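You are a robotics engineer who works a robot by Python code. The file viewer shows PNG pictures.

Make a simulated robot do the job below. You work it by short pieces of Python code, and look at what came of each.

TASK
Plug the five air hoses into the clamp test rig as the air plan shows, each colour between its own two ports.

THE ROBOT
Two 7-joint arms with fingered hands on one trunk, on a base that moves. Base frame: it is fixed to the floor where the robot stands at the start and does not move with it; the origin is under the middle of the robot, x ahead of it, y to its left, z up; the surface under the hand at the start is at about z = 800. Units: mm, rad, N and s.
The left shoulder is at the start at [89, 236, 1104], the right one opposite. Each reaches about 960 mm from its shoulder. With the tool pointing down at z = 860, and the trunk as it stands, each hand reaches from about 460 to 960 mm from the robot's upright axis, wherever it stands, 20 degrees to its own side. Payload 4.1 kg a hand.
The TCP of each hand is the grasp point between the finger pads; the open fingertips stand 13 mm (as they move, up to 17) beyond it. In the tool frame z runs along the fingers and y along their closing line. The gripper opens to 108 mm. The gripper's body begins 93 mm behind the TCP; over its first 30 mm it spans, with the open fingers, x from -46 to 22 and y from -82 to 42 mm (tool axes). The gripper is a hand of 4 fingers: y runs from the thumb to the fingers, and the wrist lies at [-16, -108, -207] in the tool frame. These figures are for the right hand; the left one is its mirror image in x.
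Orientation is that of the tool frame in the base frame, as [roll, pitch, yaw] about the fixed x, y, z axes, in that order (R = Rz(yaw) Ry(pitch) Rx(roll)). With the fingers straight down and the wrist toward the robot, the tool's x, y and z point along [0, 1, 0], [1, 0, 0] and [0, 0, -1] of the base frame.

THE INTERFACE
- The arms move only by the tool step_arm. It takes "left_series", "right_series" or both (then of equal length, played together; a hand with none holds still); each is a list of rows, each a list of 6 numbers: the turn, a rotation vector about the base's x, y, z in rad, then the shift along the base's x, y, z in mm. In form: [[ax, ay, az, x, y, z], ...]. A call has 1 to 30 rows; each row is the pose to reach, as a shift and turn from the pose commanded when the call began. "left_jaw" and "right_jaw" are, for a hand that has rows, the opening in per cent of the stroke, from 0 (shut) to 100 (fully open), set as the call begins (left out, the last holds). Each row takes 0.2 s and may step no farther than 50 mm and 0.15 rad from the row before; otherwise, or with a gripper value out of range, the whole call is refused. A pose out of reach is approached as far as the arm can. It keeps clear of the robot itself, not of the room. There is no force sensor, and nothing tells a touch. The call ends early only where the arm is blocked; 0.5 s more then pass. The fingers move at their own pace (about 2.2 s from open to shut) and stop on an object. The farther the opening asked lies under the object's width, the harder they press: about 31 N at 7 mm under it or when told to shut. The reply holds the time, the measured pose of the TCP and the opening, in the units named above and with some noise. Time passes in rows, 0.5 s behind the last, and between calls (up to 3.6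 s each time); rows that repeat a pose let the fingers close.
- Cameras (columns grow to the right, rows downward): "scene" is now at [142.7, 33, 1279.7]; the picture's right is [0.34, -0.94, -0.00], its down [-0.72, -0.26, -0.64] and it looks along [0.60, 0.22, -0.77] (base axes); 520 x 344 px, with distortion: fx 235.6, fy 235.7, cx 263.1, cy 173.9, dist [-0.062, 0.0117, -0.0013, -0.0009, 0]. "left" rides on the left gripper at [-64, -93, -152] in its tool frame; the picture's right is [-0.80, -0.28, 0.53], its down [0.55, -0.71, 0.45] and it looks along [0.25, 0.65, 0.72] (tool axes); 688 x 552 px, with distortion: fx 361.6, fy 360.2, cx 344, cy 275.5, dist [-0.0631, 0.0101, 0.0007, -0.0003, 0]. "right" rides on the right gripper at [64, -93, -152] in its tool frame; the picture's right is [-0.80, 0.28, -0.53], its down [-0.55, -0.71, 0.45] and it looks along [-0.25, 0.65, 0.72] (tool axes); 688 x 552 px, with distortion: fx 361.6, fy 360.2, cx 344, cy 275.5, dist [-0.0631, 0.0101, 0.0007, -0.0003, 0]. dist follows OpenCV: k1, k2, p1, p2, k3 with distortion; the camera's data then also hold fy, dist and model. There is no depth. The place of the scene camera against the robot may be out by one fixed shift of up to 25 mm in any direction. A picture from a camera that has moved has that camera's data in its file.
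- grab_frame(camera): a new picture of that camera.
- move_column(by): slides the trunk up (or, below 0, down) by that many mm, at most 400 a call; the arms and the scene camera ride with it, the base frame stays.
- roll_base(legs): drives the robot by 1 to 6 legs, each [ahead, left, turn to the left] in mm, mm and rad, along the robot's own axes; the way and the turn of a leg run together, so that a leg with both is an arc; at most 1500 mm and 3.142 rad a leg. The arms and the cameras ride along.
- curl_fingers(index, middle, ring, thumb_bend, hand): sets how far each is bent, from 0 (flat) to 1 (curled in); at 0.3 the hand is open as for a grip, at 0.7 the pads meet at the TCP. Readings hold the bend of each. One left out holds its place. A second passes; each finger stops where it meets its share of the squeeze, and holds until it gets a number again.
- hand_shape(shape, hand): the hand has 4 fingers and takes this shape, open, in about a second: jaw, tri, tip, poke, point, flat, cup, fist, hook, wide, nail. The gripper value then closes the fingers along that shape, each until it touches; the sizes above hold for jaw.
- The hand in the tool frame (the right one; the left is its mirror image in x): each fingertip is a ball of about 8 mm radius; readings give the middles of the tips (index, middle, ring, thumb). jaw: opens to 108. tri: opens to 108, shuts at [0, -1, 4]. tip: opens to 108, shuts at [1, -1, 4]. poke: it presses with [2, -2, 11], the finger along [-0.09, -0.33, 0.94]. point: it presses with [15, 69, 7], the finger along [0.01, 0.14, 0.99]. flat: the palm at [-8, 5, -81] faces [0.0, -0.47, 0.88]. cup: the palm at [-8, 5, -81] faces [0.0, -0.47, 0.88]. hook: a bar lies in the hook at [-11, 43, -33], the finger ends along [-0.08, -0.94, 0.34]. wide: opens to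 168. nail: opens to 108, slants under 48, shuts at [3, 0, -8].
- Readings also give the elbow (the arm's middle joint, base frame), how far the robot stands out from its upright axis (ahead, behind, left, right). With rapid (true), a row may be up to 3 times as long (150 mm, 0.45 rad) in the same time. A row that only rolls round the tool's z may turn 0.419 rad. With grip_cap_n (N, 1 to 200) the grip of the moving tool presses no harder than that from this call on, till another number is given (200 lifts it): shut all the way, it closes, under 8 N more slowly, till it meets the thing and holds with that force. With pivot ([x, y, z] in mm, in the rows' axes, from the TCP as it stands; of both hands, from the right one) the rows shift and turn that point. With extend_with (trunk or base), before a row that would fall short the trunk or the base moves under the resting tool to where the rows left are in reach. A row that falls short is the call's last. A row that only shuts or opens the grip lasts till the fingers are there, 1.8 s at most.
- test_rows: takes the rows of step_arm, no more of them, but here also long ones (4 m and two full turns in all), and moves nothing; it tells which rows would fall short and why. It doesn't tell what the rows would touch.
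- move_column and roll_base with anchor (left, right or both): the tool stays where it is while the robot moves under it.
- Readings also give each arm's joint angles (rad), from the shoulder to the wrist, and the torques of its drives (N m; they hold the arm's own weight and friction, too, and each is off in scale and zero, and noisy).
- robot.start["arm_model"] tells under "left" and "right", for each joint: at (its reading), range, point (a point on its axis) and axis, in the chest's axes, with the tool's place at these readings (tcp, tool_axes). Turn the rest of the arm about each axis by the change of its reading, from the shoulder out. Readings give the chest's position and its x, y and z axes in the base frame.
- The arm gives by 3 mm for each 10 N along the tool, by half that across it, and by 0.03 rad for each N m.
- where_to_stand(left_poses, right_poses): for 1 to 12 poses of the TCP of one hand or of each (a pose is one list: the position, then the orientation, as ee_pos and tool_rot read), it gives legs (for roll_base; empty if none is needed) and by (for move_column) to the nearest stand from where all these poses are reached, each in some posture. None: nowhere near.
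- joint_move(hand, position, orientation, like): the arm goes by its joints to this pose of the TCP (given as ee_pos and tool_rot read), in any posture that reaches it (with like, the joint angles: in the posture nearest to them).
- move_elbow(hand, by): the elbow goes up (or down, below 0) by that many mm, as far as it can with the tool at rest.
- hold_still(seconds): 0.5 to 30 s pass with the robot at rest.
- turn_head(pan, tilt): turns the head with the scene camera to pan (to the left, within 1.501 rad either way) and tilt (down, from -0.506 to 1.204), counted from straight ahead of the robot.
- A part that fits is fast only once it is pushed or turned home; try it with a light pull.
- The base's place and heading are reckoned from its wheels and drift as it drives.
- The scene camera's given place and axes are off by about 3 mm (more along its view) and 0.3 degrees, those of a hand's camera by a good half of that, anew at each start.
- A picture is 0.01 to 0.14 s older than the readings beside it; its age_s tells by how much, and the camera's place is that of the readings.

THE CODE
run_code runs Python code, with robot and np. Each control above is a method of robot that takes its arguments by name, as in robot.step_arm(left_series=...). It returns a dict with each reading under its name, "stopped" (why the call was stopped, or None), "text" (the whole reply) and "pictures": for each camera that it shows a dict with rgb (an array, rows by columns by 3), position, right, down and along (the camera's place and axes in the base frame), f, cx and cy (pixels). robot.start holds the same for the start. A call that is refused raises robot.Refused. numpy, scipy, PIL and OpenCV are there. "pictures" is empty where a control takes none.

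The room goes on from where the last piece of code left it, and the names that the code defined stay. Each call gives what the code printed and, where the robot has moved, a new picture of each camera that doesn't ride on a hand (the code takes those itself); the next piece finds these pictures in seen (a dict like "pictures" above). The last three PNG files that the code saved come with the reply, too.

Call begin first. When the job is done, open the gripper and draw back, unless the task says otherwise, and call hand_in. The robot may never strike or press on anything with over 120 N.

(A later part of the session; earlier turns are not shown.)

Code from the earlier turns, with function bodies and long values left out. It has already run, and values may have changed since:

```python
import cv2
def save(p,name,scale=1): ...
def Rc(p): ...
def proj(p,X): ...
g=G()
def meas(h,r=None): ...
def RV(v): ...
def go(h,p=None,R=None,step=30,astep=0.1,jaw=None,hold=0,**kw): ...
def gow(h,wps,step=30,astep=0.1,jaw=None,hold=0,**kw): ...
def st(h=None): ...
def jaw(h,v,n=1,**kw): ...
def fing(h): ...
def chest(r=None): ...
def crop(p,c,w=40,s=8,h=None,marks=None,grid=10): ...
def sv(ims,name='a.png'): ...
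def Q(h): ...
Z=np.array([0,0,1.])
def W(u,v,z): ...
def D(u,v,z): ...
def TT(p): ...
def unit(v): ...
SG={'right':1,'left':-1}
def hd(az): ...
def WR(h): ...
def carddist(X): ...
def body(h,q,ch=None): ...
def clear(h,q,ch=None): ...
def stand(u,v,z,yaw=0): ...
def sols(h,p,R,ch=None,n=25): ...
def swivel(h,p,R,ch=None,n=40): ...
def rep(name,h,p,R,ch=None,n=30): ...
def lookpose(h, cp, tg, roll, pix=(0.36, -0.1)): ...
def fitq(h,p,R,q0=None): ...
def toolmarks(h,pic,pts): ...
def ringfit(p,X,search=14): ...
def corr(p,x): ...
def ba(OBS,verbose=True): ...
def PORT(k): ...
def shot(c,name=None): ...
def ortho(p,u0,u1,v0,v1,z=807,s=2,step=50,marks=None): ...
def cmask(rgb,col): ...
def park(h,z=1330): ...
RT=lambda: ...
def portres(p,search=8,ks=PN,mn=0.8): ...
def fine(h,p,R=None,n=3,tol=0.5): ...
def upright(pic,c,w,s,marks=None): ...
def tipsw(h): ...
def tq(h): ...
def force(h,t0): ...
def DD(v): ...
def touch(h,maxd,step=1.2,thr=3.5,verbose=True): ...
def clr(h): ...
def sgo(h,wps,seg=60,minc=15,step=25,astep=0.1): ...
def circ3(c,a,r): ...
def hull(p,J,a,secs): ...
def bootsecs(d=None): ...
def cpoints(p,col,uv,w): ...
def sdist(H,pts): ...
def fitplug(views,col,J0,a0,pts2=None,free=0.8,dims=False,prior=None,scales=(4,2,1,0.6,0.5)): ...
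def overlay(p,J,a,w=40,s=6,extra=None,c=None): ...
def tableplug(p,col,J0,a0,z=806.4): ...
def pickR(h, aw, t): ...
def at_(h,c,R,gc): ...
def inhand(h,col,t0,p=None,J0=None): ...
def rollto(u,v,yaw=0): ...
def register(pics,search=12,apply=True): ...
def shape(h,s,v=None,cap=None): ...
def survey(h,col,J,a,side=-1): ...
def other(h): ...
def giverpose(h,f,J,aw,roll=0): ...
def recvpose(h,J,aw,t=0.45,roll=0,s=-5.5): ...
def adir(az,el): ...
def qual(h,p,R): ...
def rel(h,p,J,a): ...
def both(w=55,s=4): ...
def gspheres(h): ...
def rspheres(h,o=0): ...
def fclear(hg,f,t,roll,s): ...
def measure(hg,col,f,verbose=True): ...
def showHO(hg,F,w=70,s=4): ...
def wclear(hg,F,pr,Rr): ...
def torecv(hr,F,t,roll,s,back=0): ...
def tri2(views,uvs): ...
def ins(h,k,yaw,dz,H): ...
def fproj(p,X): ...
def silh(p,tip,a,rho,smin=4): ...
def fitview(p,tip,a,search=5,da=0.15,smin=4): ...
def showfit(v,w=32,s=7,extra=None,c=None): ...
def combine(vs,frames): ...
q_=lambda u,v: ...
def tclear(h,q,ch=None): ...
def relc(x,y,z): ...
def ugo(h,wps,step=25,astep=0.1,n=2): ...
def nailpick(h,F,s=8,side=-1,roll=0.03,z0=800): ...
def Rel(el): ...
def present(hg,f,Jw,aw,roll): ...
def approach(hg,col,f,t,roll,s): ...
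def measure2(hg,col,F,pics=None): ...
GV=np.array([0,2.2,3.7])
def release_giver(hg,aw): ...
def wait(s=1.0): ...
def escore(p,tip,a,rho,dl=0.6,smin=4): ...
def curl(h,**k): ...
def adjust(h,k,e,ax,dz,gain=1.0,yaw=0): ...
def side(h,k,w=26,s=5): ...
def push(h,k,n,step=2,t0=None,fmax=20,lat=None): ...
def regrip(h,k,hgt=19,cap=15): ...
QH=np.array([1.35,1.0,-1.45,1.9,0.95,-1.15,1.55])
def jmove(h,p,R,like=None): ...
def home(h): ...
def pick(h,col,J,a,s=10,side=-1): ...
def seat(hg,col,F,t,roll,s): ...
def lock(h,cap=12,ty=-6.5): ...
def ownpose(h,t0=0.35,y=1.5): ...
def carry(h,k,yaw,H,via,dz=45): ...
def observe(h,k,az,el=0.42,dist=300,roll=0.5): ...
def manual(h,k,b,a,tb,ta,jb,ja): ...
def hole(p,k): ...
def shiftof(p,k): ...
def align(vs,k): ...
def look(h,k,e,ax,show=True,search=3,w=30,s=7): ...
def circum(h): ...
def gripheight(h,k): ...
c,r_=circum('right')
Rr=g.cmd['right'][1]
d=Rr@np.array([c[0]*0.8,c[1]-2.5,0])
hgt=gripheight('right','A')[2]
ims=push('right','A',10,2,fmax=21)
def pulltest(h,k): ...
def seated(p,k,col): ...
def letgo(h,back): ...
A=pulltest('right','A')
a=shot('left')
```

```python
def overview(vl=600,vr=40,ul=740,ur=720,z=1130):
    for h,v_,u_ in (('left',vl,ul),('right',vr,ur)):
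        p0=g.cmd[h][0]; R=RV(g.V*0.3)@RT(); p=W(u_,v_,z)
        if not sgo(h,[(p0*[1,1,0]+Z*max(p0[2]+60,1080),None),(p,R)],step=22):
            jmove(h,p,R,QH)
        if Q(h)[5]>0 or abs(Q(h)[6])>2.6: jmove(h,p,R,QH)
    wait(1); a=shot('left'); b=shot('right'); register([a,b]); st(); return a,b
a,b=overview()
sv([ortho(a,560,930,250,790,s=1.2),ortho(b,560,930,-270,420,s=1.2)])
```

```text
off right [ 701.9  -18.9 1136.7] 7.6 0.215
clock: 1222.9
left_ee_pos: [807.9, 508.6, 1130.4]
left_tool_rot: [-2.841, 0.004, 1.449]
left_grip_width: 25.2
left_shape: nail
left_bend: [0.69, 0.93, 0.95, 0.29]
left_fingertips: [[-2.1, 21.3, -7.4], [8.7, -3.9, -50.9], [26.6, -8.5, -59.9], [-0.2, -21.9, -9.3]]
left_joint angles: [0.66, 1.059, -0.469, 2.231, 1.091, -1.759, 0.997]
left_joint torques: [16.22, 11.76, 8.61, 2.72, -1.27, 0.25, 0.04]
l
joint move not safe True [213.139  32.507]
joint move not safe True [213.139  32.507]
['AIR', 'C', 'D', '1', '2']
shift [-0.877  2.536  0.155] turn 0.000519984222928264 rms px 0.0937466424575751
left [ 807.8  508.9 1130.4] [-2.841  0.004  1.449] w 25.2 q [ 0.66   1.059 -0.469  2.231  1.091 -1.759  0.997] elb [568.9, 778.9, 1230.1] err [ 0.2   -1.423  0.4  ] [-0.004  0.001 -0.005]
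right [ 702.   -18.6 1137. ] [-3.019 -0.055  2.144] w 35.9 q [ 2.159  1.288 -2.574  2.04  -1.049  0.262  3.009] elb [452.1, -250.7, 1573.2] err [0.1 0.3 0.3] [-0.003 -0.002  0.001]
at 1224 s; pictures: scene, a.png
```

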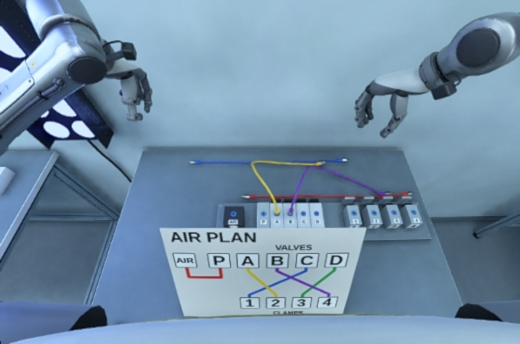

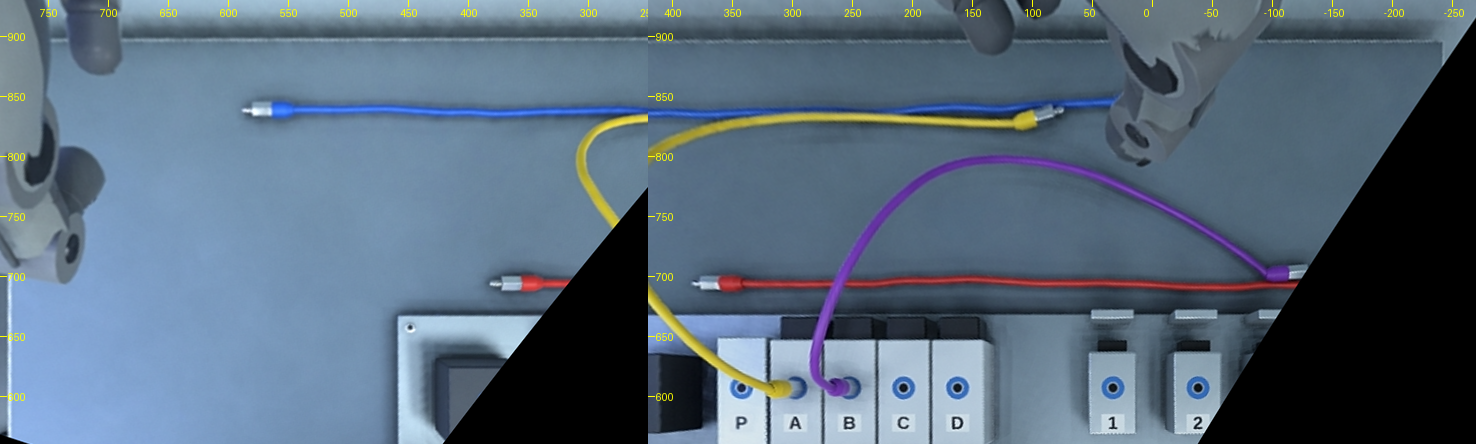

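```python
go('right',W(650,20,1150)); jmove('right',W(690,20,1130),RT(),QH); shape('right','jaw',45); st('right')
f=pick('left','blue',W(838,564,806.4),g.V); st('left')
```

```text
joint move not safe False [202.176 125.578]
right [ 647.9  -53.  1150.1] [-3.017 -0.059  2.143] w 48.5 q [ 2.229  1.525 -2.587  2.135 -1.192  0.412  3.019] elb [378.0, -294.3, 1553.3] err [-2.021 -0.453  0.1  ] [-0.     0.002  0.   ]
J [838.491 563.587 806.372] a [-0.002  1.     0.006] [92] clear [144.  18.]
touch True [838.467 575.387 799.1  ] [array([858.5, 572.1, 809.1]), array([817.7, 574.2, 809.5])]
widths [7.2, 5.5, 5.9, 5.9]
left nail 2.5 [0.73, 1.0, 1.0, 0.28] [[-5.1, 9.6, -6.7], [9.2, -1.6, -62.5], [26.7, -3.9, -70.1], [-1.8, -9.3, -8.3]]
[-9.423  0.515 -1.39 ] -107.34727936259951 [117]
clear [117.  16.]
left [903.  475.1 820.7] [3.141 0.    1.455] w 2.5 q [ 0.384  0.66  -0.764  1.573  0.253 -0.955  0.892] elb [510.1, 690.0, 1071.0] err [ 1.266 -2.036  1.6  ] [-0.    -0.001 -0.001]
at 1252 s; pictures: scene, a.png
```

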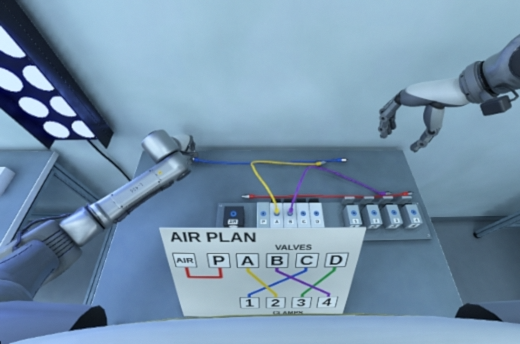

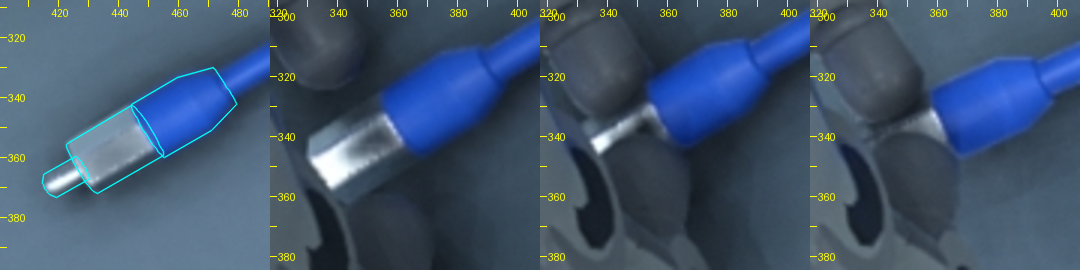

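```python
def reset(h):
    c=TT(chest()[0]); p=W(min(c[0]+520,715),c[1]-SG[h]*400,max(c[2]-270,1080)); r=jmove(h,p,RV(g.V*-0.1)@RT(),QH); st(h); return r
reset('right')
print(sgo('left',[(W(810,570,850),None),(W(760,550,920),None)],step=12))
if Q('right')[5]<0 and present('left',f,W(725,470,1030),adir(np.pi/2,-0.3),1.0):
    F=approach('left','blue',f,0.45,0,-6.5); sv(showHO('left',F)); st()
```

```text
right [ 698.4 -184.6 1080.7] [3.041 0.    1.459] w 48.5 q [ 0.99   1.738 -1.576  2.344  0.319 -0.703  1.573] elb [306.1, -345.4, 1428.3] err [-0.622  0.091  0.3  ] [-0.    -0.001  0.005]
True
left nail 2.8 [0.73, 1.0, 1.0, 0.28] [[-2.9, 10.5, -8.0], [9.2, -1.6, -62.5], [26.7, -3.9, -70.1], [-1.7, -9.1, -9.0]]
present True [165.  35.]
clear [105. 132.]
J [ 725.197  469.135 1028.402] a [-0.01   0.959 -0.284] o [-0.352  0.444  0.052] [98, 117] in receiver [ 3.471  0.646 41.421] [ 0.445 -0.006  0.896] in giver [-8.725  1.654  0.269] [ 0.954  0.004 -0.3  ]
J [ 725.906  469.628 1029.815] a [-0.005  0.964 -0.266] o [-0.36   0.485  0.044] [108, 117] in receiver [ 7.67   1.359 18.946] [0.453 0.007 0.891] in giver [-9.118  0.802 -1.069] [ 0.949 -0.009 -0.314]
finger clearance 1.3
left [ 775.   393.2 1026.7] [-2.033  0.433  1.752] w 2.6 q [ 0.668  0.754 -0.531  1.681  1.627 -1.724  1.014] elb [599.0, 693.7, 1158.3] err [ 1.165 -0.568  0.791] [-0.001 -0.     0.005]
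right [ 773.9  366.6 1034.9] [-3.138 -0.827  1.462] w 33.4 q [ 0.897  0.492 -1.426  1.977  0.019 -0.96   2.265] elb [567.6, -116.7, 1154.0] err [ 0.765  0.53  -0.74 ] [-0.005  0.003  0.   ]
at 1291 s; pictures: scene, a.png
```

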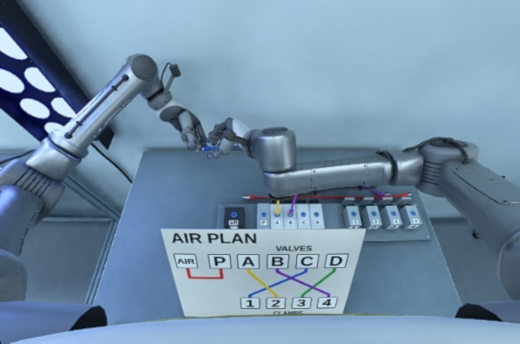

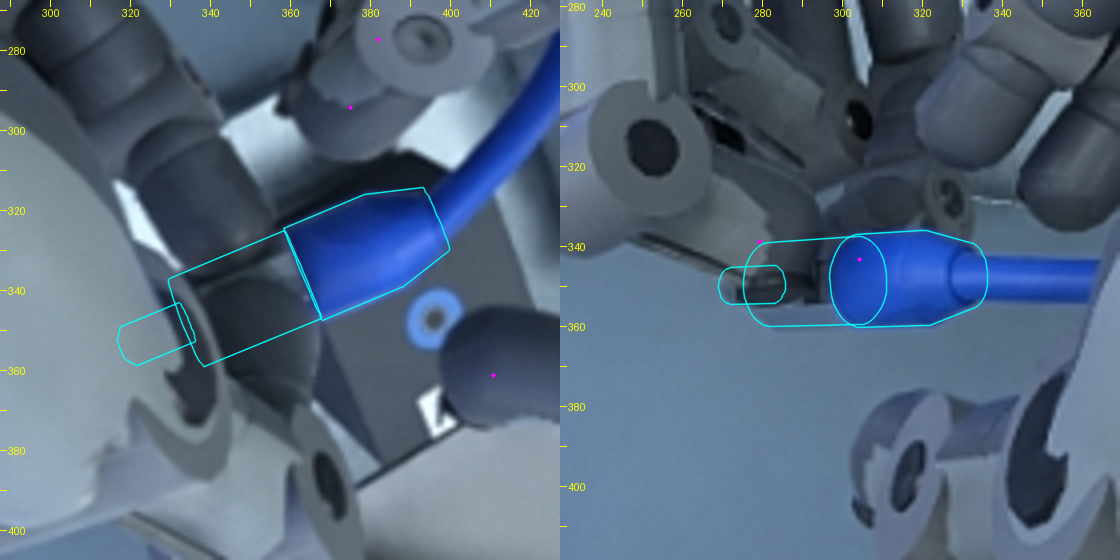

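```python
def lock(h,cap=12,ty=-6.5):
    jaw(h,0,3,grip_cap_n=cap); wait(0.5); fing(h)
    ft=g.last[h+'_fingertips']; n=lambda y:float(min(0.712,0.7+(7.7-(y-1.6))/135))
    curl(h,index=n(ft[0][1]),middle=n(ft[1][1]),thumb_bend=float(0.7+(ty+1.4+8.5)/135))
def take(hg,col,F,t=0.45,roll=0,s=-7):
    hr=other(hg); F2=seat(hg,col,F,t,roll,s); ft=g.last[hr+'_fingertips']; cc=(344-34*SG[hr],345)
    ims=[crop(shot(hr),cc,45,4)]
    if not (5<ft[0][1]<13.5 and 4.5<ft[1][1]<13.5 and ft[3][1]<-8.5): print('odd seat'); sv(ims+both(45,4)); return False
    lock(hr); release_giver(hg,F['a']); wait(0.5); fing(hr); ims.append(crop(shot(hr),cc,45,4)); sv(ims); return True
ok=take('left','blue',F)
```

```text
J [ 724.813  469.527 1028.17 ] a [-0.003  0.962 -0.273] o [-0.149  0.214  0.014] [110, 116] in receiver [ 2.862  2.99  10.107] [0.425 0.003 0.905] in giver [-8.587  1.804  0.511] [ 0.95  -0.002 -0.311]
clearance 1.6 error [-0.114  0.767  0.071]
right jaw 7.2 [0.67, 0.7, 0.71, 0.66] [[9.3, 10.8, 4.1], [-10.1, 7.9, 3.8], [-27.3, 4.2, 1.0], [1.1, -12.4, 1.7]]
left nail 2.9 [0.73, 1.0, 1.0, 0.28] [[-2.6, 9.7, -8.4], [9.2, -1.6, -62.5], [26.7, -3.9, -70.1], [-1.7, -9.1, -9.0]]
right jaw 3.0 [0.67, 0.7, 0.71, 0.68] [[9.9, 9.9, 5.3], [-10.5, 7.0, 4.0], [-27.0, 1.5, 0.7], [1.2, -9.6, 2.7]]
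right fingers 8.9 [0.64, 0.71, 0.71, 0.7] [[9.2, 13.7, 5.4], [-10.0, 4.7, 2.1], [-27.0, 1.5, 0.7], [0.8, -8.5, 4.5]]
right fingers 8.7 [0.64, 0.71, 0.71, 0.7] [[9.7, 13.1, 5.1], [-10.0, 4.7, 2.1], [-27.0, 1.5, 0.7], [0.8, -8.5, 4.5]]
at 1308 s; pictures: scene, a.png
```

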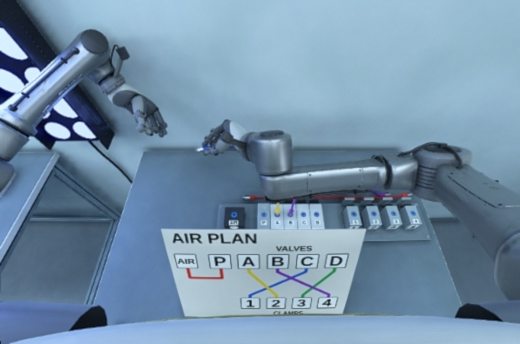

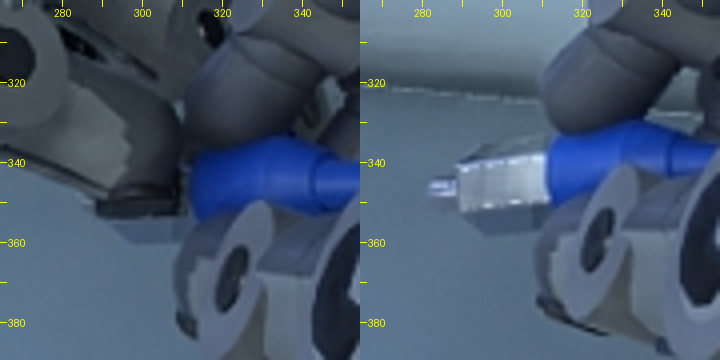

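```python
def HN(h): return dict(tip=np.array([13.5*SG[h],3,35.]),a=unit([0.38*SG[h],0,0.92]))
carry('right','C',2.3,HN('right'),[(W(720,440,1150),0.3),(W(690,330,1180),0.7),(W(660,230,1150),1.0),(W(625,200,1020),1.0)],dz=40)
observe('right','C',1.85,0.5,330,0.4)
def peek(h,k,z=32):
    g.pa=shot(other(h)); g.pb=shot(h); c=PORT(k)+Z*z
    sv([crop(g.pb,(344-44*SG[h],345),45,5),crop(g.pa,proj(g.pa,c)[0],45,5)]); sv([cv2.resize(g.pa['rgb'],None,fx=.7,fy=.7,interpolation=cv2.INTER_AREA),cv2.resize(g.pb['rgb'],None,fx=.7,fy=.7,interpolation=cv2.INTER_AREA)],'b.png')
peek('right','C',45)
```

```text
right fingers 8.6 [0.64, 0.71, 0.71, 0.7] [[10.2, 14.0, 6.1], [-10.0, 4.7, 2.1], [-27.0, 1.5, 0.7], [0.8, -8.5, 4.5]]
right [627.9 117.1 939.7] [-3.141  0.387 -2.528] w 8.6 q [ 1.318  1.019 -2.114  1.972 -0.599  0.276  0.791] elb [545.7, -249.3, 1349.1] err [ 0.192 -1.348  0.697] [-0.003  0.004  0.001]
carry True [ 65. 228.]
[655. 348. 964.] m 0.23 clr [ 11. 224.] q [ 0.17  0.75 -0.78  2.26  0.79 -0.58 -0.4 ]
too near left [ -3. 234.] [ 22. 247.] [644.768 382.603 999.141]
observe False [ 23. 247.]
at 1338 s; pictures: scene, a.png, b.png
```

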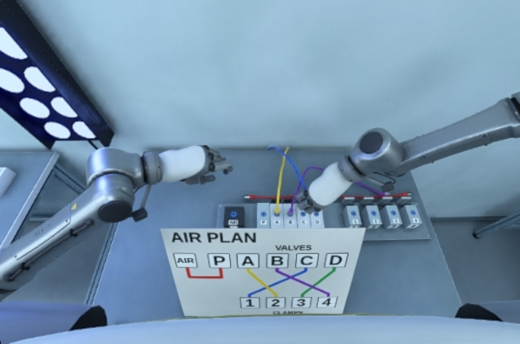

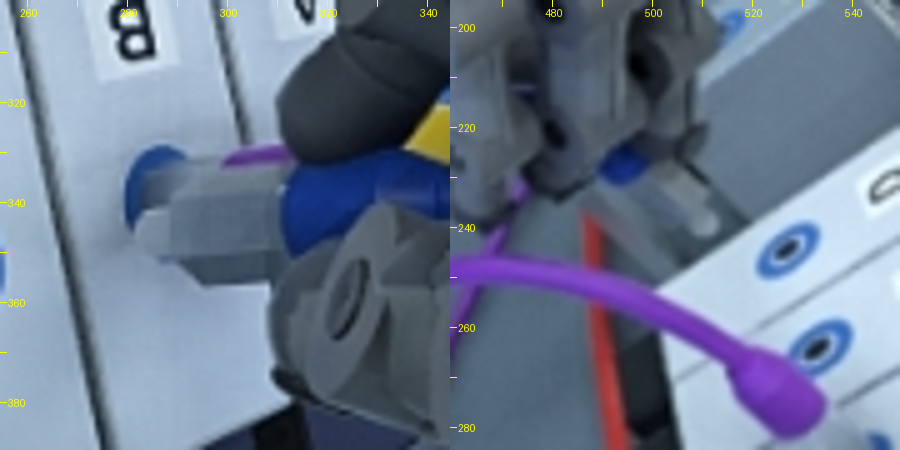

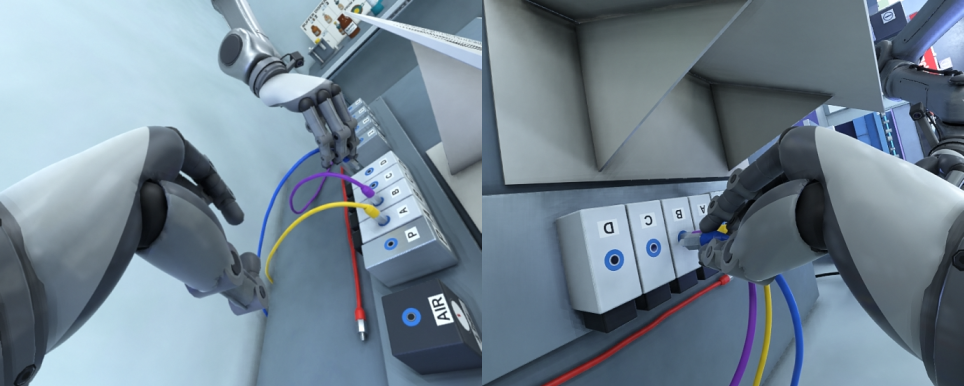

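```python
e,ax=manual('right','C',g.pb,g.pa,(281,346),(512,240.5),(314,341),(496,227)); i0=g.ims
ax=unit(0.5*ax-0.5*Z)
e,ax=adjust('right','C',e,ax,13,0.7); fing('right'); print(clr('right'))
e,ax=look('right','C',e,ax,show=False); sv(i0+g.ims)
```

```text
[-3.803 -2.369 38.584] [array([-0.5, -1. ]), array([-0.6,  0.3])] [-0.018 -0.063 -0.998] 24.6466123624444
tip-hole [-2.2  -1.73 37.59] axis [-0.044 -0.001 -0.999] res 0.11 cond 0.33 scores [0.62, 0.64] [['C'], ['C']]
right fingers 8.7 [0.64, 0.71, 0.71, 0.7] [[9.8, 14.1, 5.7], [-9.9, 4.0, 2.5], [-27.0, 1.5, 0.7], [0.8, -8.5, 4.5]]
[ 77. 228.]
tip-hole [ 0.45  0.11 12.96] axis [ 0.004  0.017 -1.   ] res 0.13 cond 0.3 scores [0.57, 0.48] [['C'], ['C']]
at 1341 s; pictures: scene, a.png
```

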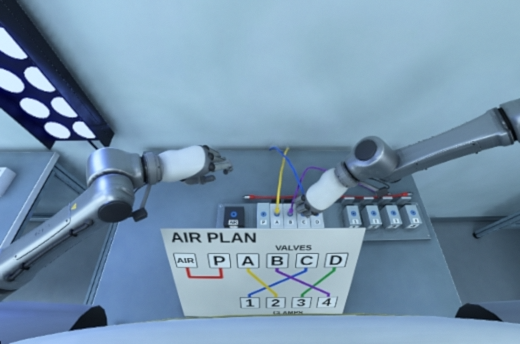

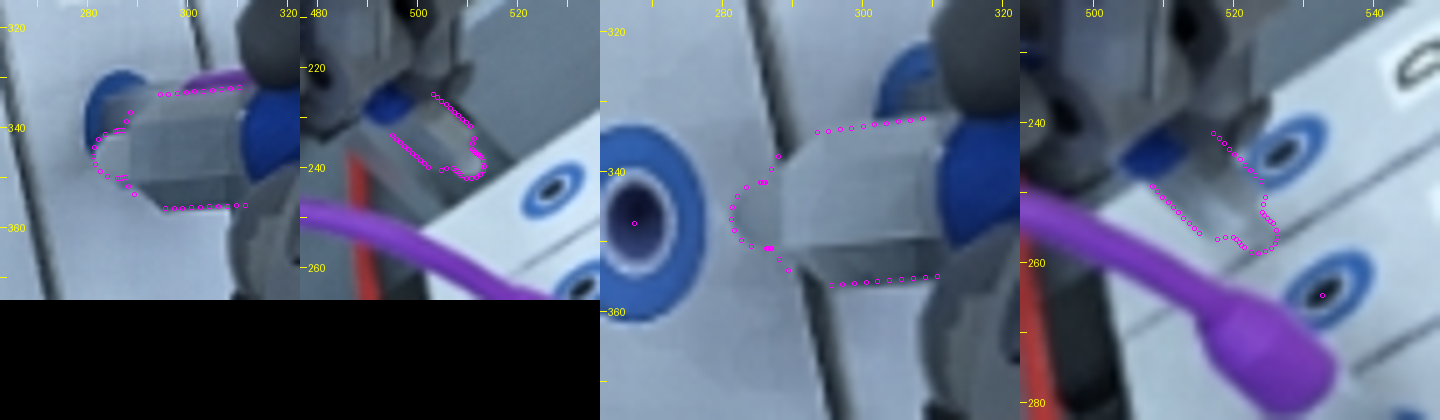

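```python
def push(h,k,n,step=2,fmax=20,lat=None,verbose=False):
    ims=[];L=[]
    for i in range(n):
        go(h,g.cmd[h][0]-Z*step+(lat if (lat is not None and i==0) else 0),hold=1); wait(0.5)
        if getattr(g,'t0',None) is None: g.t0=tq(h)
        F_=force(h,g.t0); L.append((round(float(meas(h)[0][2]),1),round(float(F_[2]),1))); ims.append(side(h,k))
        if F_[2]>fmax: break
    print('(z,F)',L); g.L=L; return ims
def own(h,w=32,s=4): return crop(shot(h),(344-46*SG[h],345),w,s)
def enter(h,k,e,ax):
    e,ax=adjust(h,k,e,ax,3.5,0.5); e,ax=look(h,k,e,ax,show=False,search=2,s=5); i0=g.ims
    if np.hypot(*e[:2])>1.5 or min(v['score'] for v in g.vs)<0.3: print('not pushed'); sv(i0); return e,ax
    g.t0=None; ims=push(h,k,int(np.ceil((e[2]+8.5)/2)),2,lat=-e*[1,1,0]*0.8,fmax=9); fing(h)
    sv(i0+[ims[len(ims)//2],ims[-1],own(h)]); return e,ax
e,ax=enter('right','C',e,ax)
```

```text
tip-hole [-1.8  -2.06  5.24] axis [-0.067 -0.255 -0.965] res 0.95 cond 0.39 scores [0.47, 0.33] [['C'], ['P']]
not pushed
at 1343 s; pictures: scene, a.png
```

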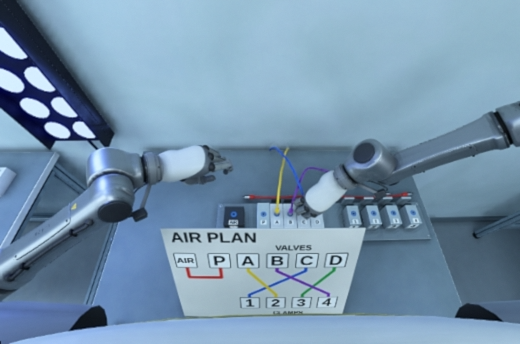

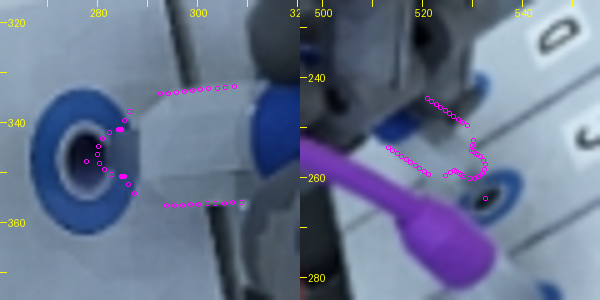

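```python
g.t0=None; ims=push('right','C',6,2,lat=Rc(g.vs[0]['p'])[:,1]*0.3*np.array([1,1,0]),fmax=9); fing('right'); sv([ims[1],ims[3],ims[-1],own('right')])
```

```text
(z,F) [(903.7, -0.0), (901.3, 0.5), (900.3, 1.6), (897.4, 3.4), (895.8, 4.6), (895.2, 7.6)]
right fingers 8.7 [0.64, 0.72, 0.71, 0.7] [[9.7, 13.4, 5.5], [-9.9, 3.1, 2.0], [-27.0, 1.5, 0.7], [0.8, -8.5, 4.5]]
at 1350 s; pictures: scene, a.png
```

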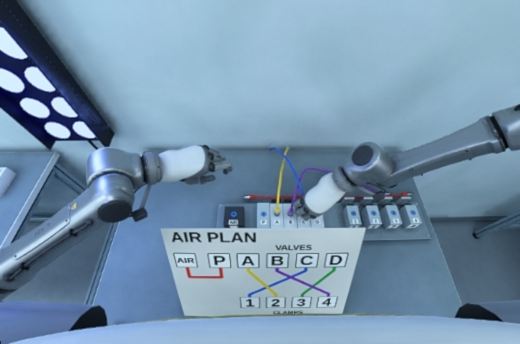

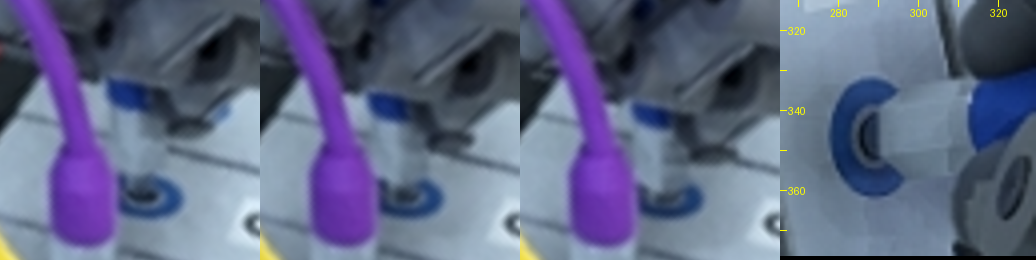

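```python
def home_push(h,k,col,hgt_target=40):
    c,r_=circum(h); go(h,g.cmd[h][0]+Z*2.5)
    curl(h,index=0.645,middle=0.66,thumb_bend=0.665)
    Rr=g.cmd[h][1]; d=Rr@np.array([c[0]*0.8,c[1]-2.8,0]); d[2]=0
    hg_=gripheight(h,k)[2]; print('grip height',round(hg_,1),'centre',c)
    go(h,g.cmd[h][0]+d+Z*(hgt_target-hg_),step=4); wait(0.6); ims=[side(h,k,30,4)]
    curl(h,index=0.715,middle=0.712,thumb_bend=0.715); wait(0.5); ims.append(side(h,k,30,4))
    g.t0=tq(h); L=[]; peak=0; snapped=False
    for i in range(11):
        z0=meas(h)[0][2]; go(h,g.cmd[h][0]-Z*1.8,hold=1); wait(0.5); Fz=float(force(h,g.t0)[2]); dz=z0-meas(h)[0][2]; L.append((round(float(dz),1),round(Fz,1)))
        if Fz>15.5 or (peak>12.5 and Fz<peak-4 and i>5): break
        peak=max(peak,Fz)
    print('(dz,F)',L); ims.append(side(h,k,30,4)); ims.append(own(h,30,4)); fing(h); return ims
ims=home_push('right','C','blue'); sv(ims)
```

```text
right fingers 16.2 [0.64, 0.66, 0.71, 0.68] [[7.6, 16.0, 3.8], [-10.3, 12.6, 4.2], [-27.0, 1.5, 0.7], [0.0, -14.9, 4.2]]
grip height 29.2 centre [2.323 3.64 ]
right fingers 0.2 [0.71, 0.69, 0.71, 0.71] [[8.2, 7.2, 2.6], [-9.7, 9.2, 4.2], [-27.0, 1.5, 0.7], [1.2, -6.3, 1.8]]
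(dz,F) [(0.2, 1.8), (0.5, 4.4), (0.5, 9.9), (0.6, 9.2), (0.4, 14.4), (0.4, 15.2), (0.3, 19.5)]
right fingers 0.0 [0.71, 0.7, 0.71, 0.7] [[9.0, 3.8, 1.9], [-10.1, 7.7, 2.5], [-27.0, 1.5, 0.7], [0.5, -8.2, 3.1]]
at 1364 s; pictures: scene, a.png
```

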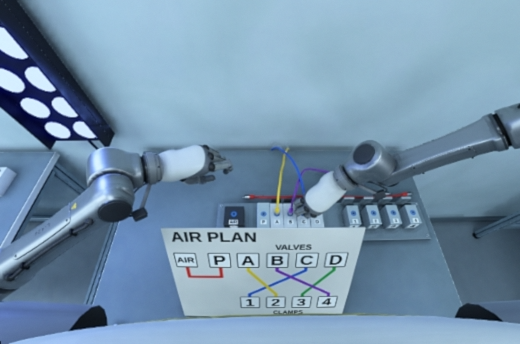

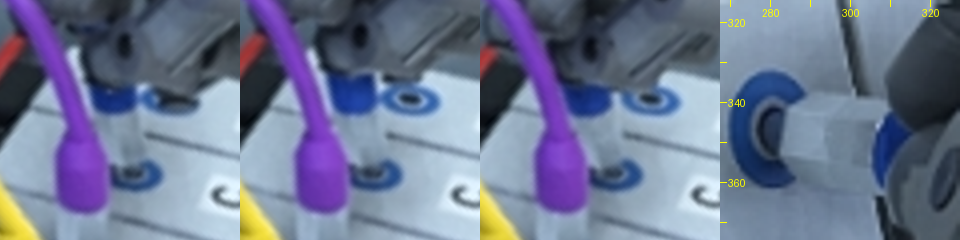

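```python
go('right',g.cmd['right'][0]+Z*7,step=3); wait(0.8); print(DD(force('right',g.t0)),DD(gripheight('right','C')),circum('right')); fing('right')
b=shot('right'); a=shot('left'); sb,sa=shiftof(b,'C')[0],shiftof(a,'C')[0]
ax_=lambda p,sh:proj(p,[PORT('C')-sh+Z*z for z in range(0,45,5)])
sv([crop(b,(300,345),36,7,marks=ax_(b,sb)),crop(a,proj(a,PORT('C')+Z*18)[0],30,8,marks=ax_(a,sa))])
```

```text
[ 0.801 -0.967  6.411] [ 1.292  0.053 36.697] (array([-1.077,  2.024]), np.float64(10.344690182496214))
right fingers 0.0 [0.71, 0.7, 0.71, 0.7] [[8.8, 5.1, 2.9], [-9.3, 8.3, 3.1], [-27.0, 1.5, 0.7], [0.5, -8.2, 3.1]]
at 1366 s; pictures: scene, a.png
```

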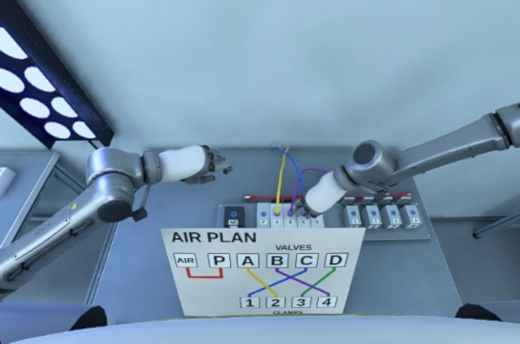

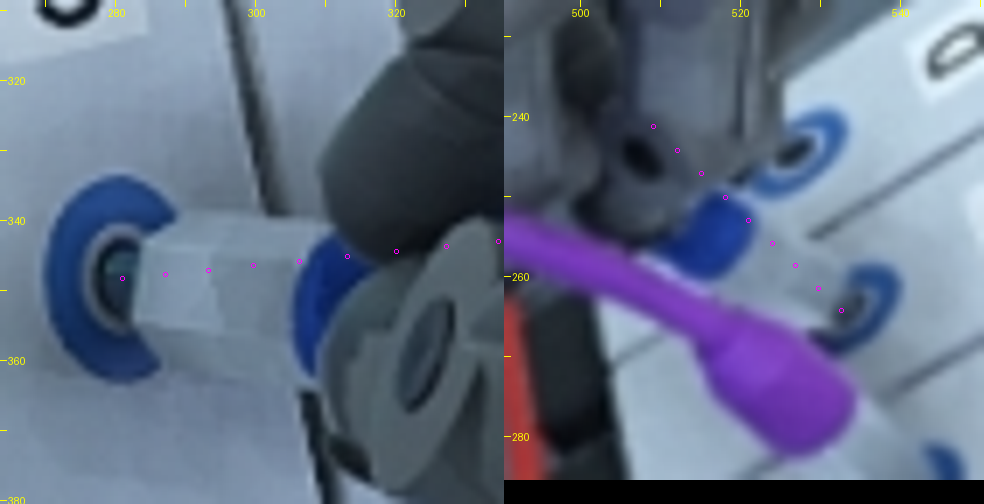

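```python
def leanview(h,k):
    b=shot(h); a=shot(other(h)); sb,sa=shiftof(b,k)[0],shiftof(a,k)[0]
    ax_=lambda p,sh:proj(p,[PORT(k)-sh+Z*z for z in range(0,45,5)])
    return [crop(b,(344-44*SG[h],345),36,5,marks=ax_(b,sb)),crop(a,proj(a,PORT(k)+Z*18)[0],30,6,marks=ax_(a,sa))]
go('right',g.cmd['right'][0]+D(-5,0,1),step=2); wait(0.8); print(DD(force('right',g.t0)),DD(gripheight('right','C')),circum('right')); fing('right')
sv(leanview('right','C'))
```

```text
[0.996 0.496 3.571] [-3.303 -0.117 37.617] (array([-1.331,  1.873]), np.float64(10.23783368560498))
right fingers 0.1 [0.71, 0.7, 0.71, 0.7] [[7.9, 6.3, 3.0], [-9.3, 8.3, 3.1], [-27.0, 1.5, 0.7], [0.5, -8.2, 3.1]]
at 1368 s; pictures: scene, a.png
```

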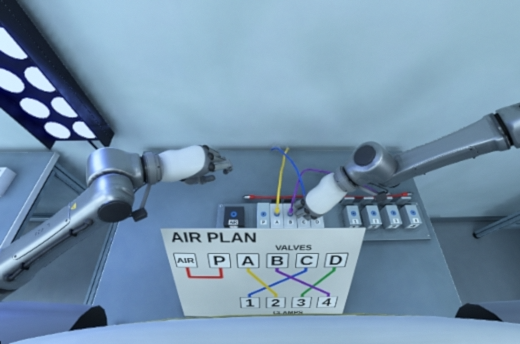

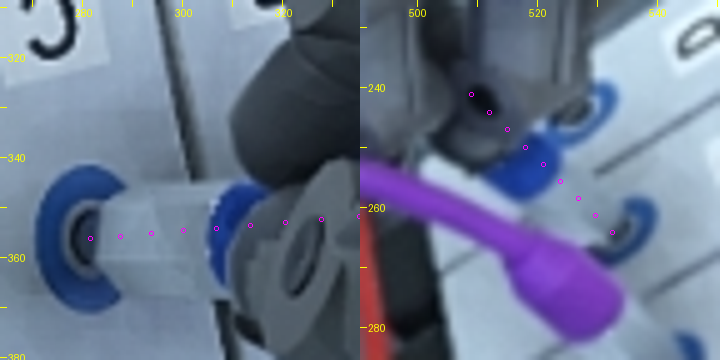

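```python
def press(h,fmax=17,n=10):
    L=[]; peak=0
    for i in range(n):
        z0=meas(h)[0][2]; go(h,g.cmd[h][0]-Z*1.8,hold=1); wait(0.5); Fz=float(force(h,g.t0)[2]); dz=z0-meas(h)[0][2]; L.append((round(float(dz),1),round(Fz,1)))
        if Fz>fmax or (peak>12.5 and Fz<peak-4 and i>5): break
        peak=max(peak,Fz)
    print('(dz,F)',L)
go('right',g.cmd['right'][0]+D(-1.7,0,0)); press('right'); fing('right'); sv(leanview('right','C'))
```

```text
(dz,F) [(0.4, 6.5), (1.2, 8.8), (0.4, 12.1), (3.2, 9.6), (-0.3, 9.7), (0.3, 14.6), (1.2, 18.4)]
right fingers 0.7 [0.71, 0.71, 0.71, 0.69] [[7.9, 6.3, 3.0], [-10.2, 6.5, 2.2], [-27.0, 1.5, 0.7], [0.5, -8.2, 3.1]]
at 1376 s; pictures: scene, a.png
```

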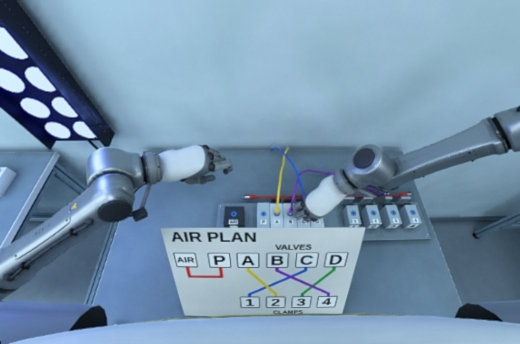

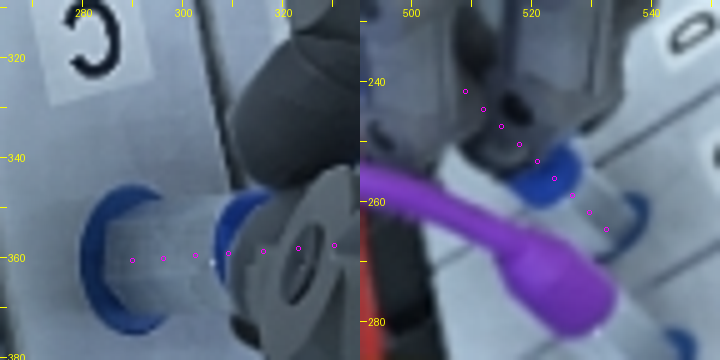

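```python
import time,inspect
st()
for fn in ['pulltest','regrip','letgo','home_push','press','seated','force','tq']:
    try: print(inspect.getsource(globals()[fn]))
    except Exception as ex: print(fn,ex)
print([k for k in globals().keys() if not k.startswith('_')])
```

```text
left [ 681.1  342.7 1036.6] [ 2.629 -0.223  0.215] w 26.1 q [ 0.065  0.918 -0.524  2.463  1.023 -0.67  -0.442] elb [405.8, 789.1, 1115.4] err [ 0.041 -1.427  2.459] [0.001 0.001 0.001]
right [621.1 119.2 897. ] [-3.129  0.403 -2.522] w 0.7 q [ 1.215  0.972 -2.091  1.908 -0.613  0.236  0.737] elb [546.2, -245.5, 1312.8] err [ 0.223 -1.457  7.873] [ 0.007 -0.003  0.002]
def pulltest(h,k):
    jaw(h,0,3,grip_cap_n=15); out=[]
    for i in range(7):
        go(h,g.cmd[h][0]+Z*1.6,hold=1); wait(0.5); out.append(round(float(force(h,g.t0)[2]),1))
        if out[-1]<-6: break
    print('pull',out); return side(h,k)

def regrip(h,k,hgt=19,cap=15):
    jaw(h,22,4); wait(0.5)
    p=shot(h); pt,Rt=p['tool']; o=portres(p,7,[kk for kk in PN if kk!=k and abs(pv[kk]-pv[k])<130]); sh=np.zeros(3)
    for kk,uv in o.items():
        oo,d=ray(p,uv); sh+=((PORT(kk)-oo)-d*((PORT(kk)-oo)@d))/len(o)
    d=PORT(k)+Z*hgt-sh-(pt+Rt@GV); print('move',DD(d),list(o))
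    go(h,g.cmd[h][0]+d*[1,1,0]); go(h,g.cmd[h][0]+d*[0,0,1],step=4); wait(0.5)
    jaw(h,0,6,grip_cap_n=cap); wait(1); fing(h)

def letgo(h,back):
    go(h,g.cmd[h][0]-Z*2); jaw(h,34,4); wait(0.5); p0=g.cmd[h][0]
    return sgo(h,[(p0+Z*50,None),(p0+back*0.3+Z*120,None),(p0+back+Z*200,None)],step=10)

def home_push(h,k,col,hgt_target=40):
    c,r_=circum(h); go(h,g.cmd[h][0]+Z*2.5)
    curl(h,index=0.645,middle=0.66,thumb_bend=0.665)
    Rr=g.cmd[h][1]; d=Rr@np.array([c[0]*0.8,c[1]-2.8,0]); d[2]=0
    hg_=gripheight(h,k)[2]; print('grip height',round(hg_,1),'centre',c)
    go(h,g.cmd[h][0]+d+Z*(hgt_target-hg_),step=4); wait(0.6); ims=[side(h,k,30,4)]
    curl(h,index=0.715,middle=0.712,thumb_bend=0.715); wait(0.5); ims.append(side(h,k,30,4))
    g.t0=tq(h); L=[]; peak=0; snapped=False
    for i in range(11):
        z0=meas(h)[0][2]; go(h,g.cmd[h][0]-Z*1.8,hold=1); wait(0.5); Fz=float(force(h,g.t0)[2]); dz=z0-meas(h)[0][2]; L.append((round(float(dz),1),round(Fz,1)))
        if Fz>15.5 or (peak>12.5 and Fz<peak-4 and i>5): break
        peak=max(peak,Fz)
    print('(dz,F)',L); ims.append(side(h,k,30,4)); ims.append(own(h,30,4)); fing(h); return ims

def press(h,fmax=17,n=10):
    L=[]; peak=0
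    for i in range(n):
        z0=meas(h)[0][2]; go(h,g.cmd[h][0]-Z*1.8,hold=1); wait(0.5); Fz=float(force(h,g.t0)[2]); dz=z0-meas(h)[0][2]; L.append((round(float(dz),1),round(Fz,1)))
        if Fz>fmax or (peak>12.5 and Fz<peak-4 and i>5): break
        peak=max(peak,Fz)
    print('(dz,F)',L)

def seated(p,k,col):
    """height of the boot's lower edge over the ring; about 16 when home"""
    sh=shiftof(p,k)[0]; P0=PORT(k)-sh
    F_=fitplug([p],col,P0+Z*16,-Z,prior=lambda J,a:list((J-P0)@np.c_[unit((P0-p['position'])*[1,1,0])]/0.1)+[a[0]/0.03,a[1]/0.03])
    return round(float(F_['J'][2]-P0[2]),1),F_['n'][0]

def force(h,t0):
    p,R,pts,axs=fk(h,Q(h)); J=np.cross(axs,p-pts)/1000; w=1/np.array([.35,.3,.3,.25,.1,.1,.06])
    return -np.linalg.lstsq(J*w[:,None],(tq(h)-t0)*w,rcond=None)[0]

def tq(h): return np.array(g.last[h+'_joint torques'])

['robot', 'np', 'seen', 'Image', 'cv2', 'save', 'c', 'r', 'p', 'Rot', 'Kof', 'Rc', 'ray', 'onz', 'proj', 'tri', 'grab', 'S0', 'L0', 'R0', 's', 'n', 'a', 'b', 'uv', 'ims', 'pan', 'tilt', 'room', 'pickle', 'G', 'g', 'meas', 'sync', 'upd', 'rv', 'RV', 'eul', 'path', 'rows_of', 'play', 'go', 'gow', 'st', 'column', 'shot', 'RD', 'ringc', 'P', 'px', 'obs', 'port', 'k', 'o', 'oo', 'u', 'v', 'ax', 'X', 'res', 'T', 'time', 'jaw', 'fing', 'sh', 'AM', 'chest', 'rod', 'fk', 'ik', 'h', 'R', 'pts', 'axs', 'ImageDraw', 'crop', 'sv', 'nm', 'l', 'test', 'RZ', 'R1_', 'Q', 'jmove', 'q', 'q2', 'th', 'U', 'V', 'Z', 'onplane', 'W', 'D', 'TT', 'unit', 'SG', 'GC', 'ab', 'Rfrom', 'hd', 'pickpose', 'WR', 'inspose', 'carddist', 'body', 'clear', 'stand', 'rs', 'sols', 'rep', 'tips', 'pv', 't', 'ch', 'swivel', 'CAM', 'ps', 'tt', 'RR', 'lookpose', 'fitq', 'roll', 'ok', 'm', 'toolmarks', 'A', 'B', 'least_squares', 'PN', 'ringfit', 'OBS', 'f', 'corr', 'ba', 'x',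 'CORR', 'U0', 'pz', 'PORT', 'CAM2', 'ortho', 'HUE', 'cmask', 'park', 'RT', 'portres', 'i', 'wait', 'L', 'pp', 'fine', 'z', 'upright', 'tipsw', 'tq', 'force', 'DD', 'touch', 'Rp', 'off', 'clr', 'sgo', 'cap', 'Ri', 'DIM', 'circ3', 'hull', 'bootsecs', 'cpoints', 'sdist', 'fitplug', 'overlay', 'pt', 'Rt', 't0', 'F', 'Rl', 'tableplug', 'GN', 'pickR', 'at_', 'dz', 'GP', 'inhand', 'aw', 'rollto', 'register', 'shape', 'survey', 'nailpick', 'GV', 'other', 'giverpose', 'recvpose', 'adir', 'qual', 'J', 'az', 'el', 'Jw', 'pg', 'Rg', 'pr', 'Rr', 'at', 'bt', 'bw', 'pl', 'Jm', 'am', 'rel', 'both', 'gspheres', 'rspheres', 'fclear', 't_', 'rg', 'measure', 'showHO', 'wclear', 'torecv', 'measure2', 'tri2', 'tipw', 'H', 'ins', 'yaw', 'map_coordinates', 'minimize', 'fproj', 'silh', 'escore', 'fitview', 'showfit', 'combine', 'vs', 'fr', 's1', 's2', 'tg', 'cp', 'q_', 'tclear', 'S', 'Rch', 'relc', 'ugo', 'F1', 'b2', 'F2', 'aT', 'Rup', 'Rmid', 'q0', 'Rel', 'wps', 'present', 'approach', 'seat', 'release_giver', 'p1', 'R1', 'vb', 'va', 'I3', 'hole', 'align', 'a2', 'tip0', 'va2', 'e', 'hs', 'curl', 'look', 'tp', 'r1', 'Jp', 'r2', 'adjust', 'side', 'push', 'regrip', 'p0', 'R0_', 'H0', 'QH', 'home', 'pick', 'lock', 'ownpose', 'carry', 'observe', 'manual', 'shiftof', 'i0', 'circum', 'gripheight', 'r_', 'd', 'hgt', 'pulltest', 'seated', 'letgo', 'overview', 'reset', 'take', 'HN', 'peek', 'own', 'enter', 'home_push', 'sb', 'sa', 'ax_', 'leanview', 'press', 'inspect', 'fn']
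at 1376 s; pictures: none, as the robot has not moved
```

```python
h='right';k='C'
print(force(h,g.t0))
go(h,g.cmd[h][0]+Z*8,step=3); wait(0.6); print(force(h,g.t0))
i0=side(h,k,30,4)
regrip(h,k); g.t0=tq(h); i1=side(h,k,30,4)
i2=pulltest(h,k)
sv([i0,i1,i2,own(h)])
```

```text
[ 0.695 -1.123 18.353]
[ 0.296 -0.949  1.537]
move [  6.194   0.586 -12.233] ['D']
right jaw 0.0 [0.67, 0.71, 0.72, 0.69] [[9.8, 10.2, 5.6], [-10.2, 5.1, 3.7], [-27.5, 1.3, 0.7], [1.8, -11.5, 4.2]]
pull [-3.5, -6.6]
at 1389 s; pictures: scene, a.png
```

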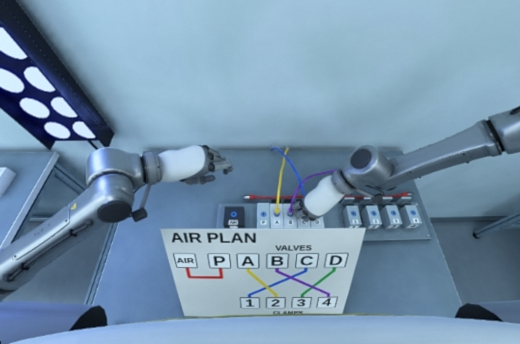

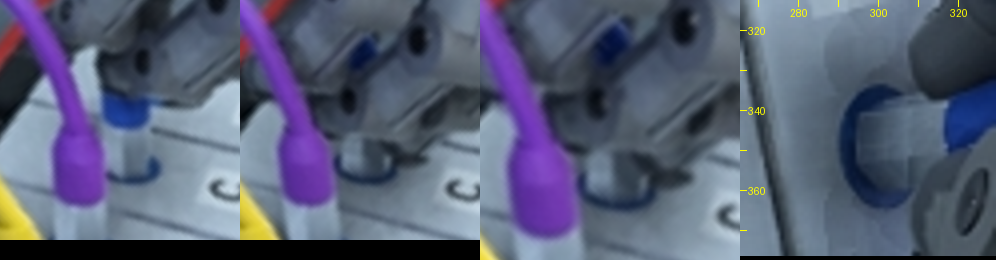

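```python
letgo('right',D(0,-130,0)); wait(1); g.done.append('C')
p=shot('left'); 
for k,col in (('A','yellow'),('B','purple'),('C','blue')): print(k,seated(p,k,col))
sv([upright(p,PORT('B')+Z*16,70,5),p['rgb']]); st()
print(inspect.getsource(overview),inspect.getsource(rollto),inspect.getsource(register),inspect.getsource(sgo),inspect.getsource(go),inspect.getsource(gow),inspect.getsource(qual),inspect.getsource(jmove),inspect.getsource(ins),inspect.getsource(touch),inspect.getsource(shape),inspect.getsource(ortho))
```

```text
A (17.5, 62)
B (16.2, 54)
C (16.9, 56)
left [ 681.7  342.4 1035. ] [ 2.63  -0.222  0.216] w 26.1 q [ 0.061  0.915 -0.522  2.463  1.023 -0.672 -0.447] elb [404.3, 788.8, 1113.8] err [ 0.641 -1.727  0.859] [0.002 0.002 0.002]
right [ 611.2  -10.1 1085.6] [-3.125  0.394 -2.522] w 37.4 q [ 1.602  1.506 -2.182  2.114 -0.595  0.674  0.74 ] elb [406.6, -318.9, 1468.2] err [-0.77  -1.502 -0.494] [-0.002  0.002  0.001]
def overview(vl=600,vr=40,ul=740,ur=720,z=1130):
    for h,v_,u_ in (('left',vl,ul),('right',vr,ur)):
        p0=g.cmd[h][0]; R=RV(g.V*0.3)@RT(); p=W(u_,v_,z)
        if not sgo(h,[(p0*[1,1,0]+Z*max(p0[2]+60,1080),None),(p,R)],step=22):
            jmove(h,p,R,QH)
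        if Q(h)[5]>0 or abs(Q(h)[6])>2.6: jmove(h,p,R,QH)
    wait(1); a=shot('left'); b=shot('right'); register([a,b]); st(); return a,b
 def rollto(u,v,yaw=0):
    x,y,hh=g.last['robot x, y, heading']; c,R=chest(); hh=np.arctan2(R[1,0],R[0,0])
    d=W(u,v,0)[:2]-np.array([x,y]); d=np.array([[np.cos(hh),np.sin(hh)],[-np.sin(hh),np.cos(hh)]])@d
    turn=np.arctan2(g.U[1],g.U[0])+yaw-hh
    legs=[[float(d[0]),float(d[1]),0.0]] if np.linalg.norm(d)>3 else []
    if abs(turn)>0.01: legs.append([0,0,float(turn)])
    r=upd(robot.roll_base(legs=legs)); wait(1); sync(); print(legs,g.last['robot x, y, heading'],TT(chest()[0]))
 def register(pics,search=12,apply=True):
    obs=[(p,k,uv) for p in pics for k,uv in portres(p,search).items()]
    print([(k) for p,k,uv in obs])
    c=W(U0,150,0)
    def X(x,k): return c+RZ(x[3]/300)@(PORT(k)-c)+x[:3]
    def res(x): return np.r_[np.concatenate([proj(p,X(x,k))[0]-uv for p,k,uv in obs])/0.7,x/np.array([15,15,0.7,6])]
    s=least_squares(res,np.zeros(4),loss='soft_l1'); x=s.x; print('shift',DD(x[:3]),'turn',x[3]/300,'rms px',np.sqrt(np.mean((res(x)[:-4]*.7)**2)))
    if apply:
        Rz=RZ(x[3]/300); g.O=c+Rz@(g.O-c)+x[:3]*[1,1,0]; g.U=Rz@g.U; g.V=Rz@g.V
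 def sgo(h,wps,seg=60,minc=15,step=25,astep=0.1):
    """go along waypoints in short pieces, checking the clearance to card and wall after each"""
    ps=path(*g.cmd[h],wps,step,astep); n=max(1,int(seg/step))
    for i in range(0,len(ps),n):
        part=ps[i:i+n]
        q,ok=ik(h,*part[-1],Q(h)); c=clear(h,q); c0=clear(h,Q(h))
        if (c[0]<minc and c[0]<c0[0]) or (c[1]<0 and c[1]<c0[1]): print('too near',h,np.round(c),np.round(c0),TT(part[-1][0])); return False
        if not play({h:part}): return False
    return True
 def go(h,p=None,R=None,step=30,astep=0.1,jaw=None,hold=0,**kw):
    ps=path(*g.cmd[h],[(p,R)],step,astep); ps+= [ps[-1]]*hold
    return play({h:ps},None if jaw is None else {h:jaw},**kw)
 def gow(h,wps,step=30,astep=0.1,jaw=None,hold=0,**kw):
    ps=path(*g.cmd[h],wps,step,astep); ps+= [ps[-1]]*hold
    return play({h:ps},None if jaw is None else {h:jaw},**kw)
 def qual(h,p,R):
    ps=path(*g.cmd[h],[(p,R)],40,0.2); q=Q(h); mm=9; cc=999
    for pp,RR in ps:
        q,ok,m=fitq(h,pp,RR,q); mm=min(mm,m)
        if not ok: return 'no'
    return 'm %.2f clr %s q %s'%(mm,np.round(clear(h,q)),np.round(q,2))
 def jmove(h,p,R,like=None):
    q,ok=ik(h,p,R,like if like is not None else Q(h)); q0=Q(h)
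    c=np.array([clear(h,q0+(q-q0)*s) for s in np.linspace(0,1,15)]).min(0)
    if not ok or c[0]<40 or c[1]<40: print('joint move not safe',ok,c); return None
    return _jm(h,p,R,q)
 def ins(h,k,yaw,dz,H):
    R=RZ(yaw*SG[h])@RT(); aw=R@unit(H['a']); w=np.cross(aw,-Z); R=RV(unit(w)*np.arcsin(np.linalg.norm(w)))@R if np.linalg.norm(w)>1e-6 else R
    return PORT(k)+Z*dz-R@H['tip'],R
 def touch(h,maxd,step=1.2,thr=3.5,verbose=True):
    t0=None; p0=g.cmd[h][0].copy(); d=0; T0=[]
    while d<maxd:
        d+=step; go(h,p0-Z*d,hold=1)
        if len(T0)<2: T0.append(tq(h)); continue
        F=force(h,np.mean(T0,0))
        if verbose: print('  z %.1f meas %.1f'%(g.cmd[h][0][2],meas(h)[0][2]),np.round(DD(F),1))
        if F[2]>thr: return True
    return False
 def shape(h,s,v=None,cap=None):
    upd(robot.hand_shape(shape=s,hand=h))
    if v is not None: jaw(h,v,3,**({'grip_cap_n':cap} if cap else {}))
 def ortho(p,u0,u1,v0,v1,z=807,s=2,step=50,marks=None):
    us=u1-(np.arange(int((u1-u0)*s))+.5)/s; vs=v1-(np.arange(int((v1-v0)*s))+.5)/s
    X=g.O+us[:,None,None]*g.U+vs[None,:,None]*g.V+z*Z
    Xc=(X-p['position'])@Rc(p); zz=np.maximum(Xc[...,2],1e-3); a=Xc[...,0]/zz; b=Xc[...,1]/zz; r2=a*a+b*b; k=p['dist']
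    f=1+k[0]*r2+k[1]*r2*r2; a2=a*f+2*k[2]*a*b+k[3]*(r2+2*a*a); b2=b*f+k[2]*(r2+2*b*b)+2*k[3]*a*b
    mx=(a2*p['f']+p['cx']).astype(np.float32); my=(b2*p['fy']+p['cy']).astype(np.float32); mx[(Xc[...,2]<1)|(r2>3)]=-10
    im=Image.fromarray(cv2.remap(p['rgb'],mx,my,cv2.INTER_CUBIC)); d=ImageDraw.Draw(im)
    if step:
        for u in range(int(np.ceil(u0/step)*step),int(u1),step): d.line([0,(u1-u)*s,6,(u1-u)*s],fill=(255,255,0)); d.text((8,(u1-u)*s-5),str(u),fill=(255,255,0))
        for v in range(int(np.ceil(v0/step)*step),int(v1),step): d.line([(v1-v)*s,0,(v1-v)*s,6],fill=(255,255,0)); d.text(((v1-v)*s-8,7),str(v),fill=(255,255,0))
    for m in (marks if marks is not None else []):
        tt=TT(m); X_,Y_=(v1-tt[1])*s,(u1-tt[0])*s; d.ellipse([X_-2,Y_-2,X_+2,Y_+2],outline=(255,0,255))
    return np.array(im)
at 1402 s; pictures: scene, a.png
```

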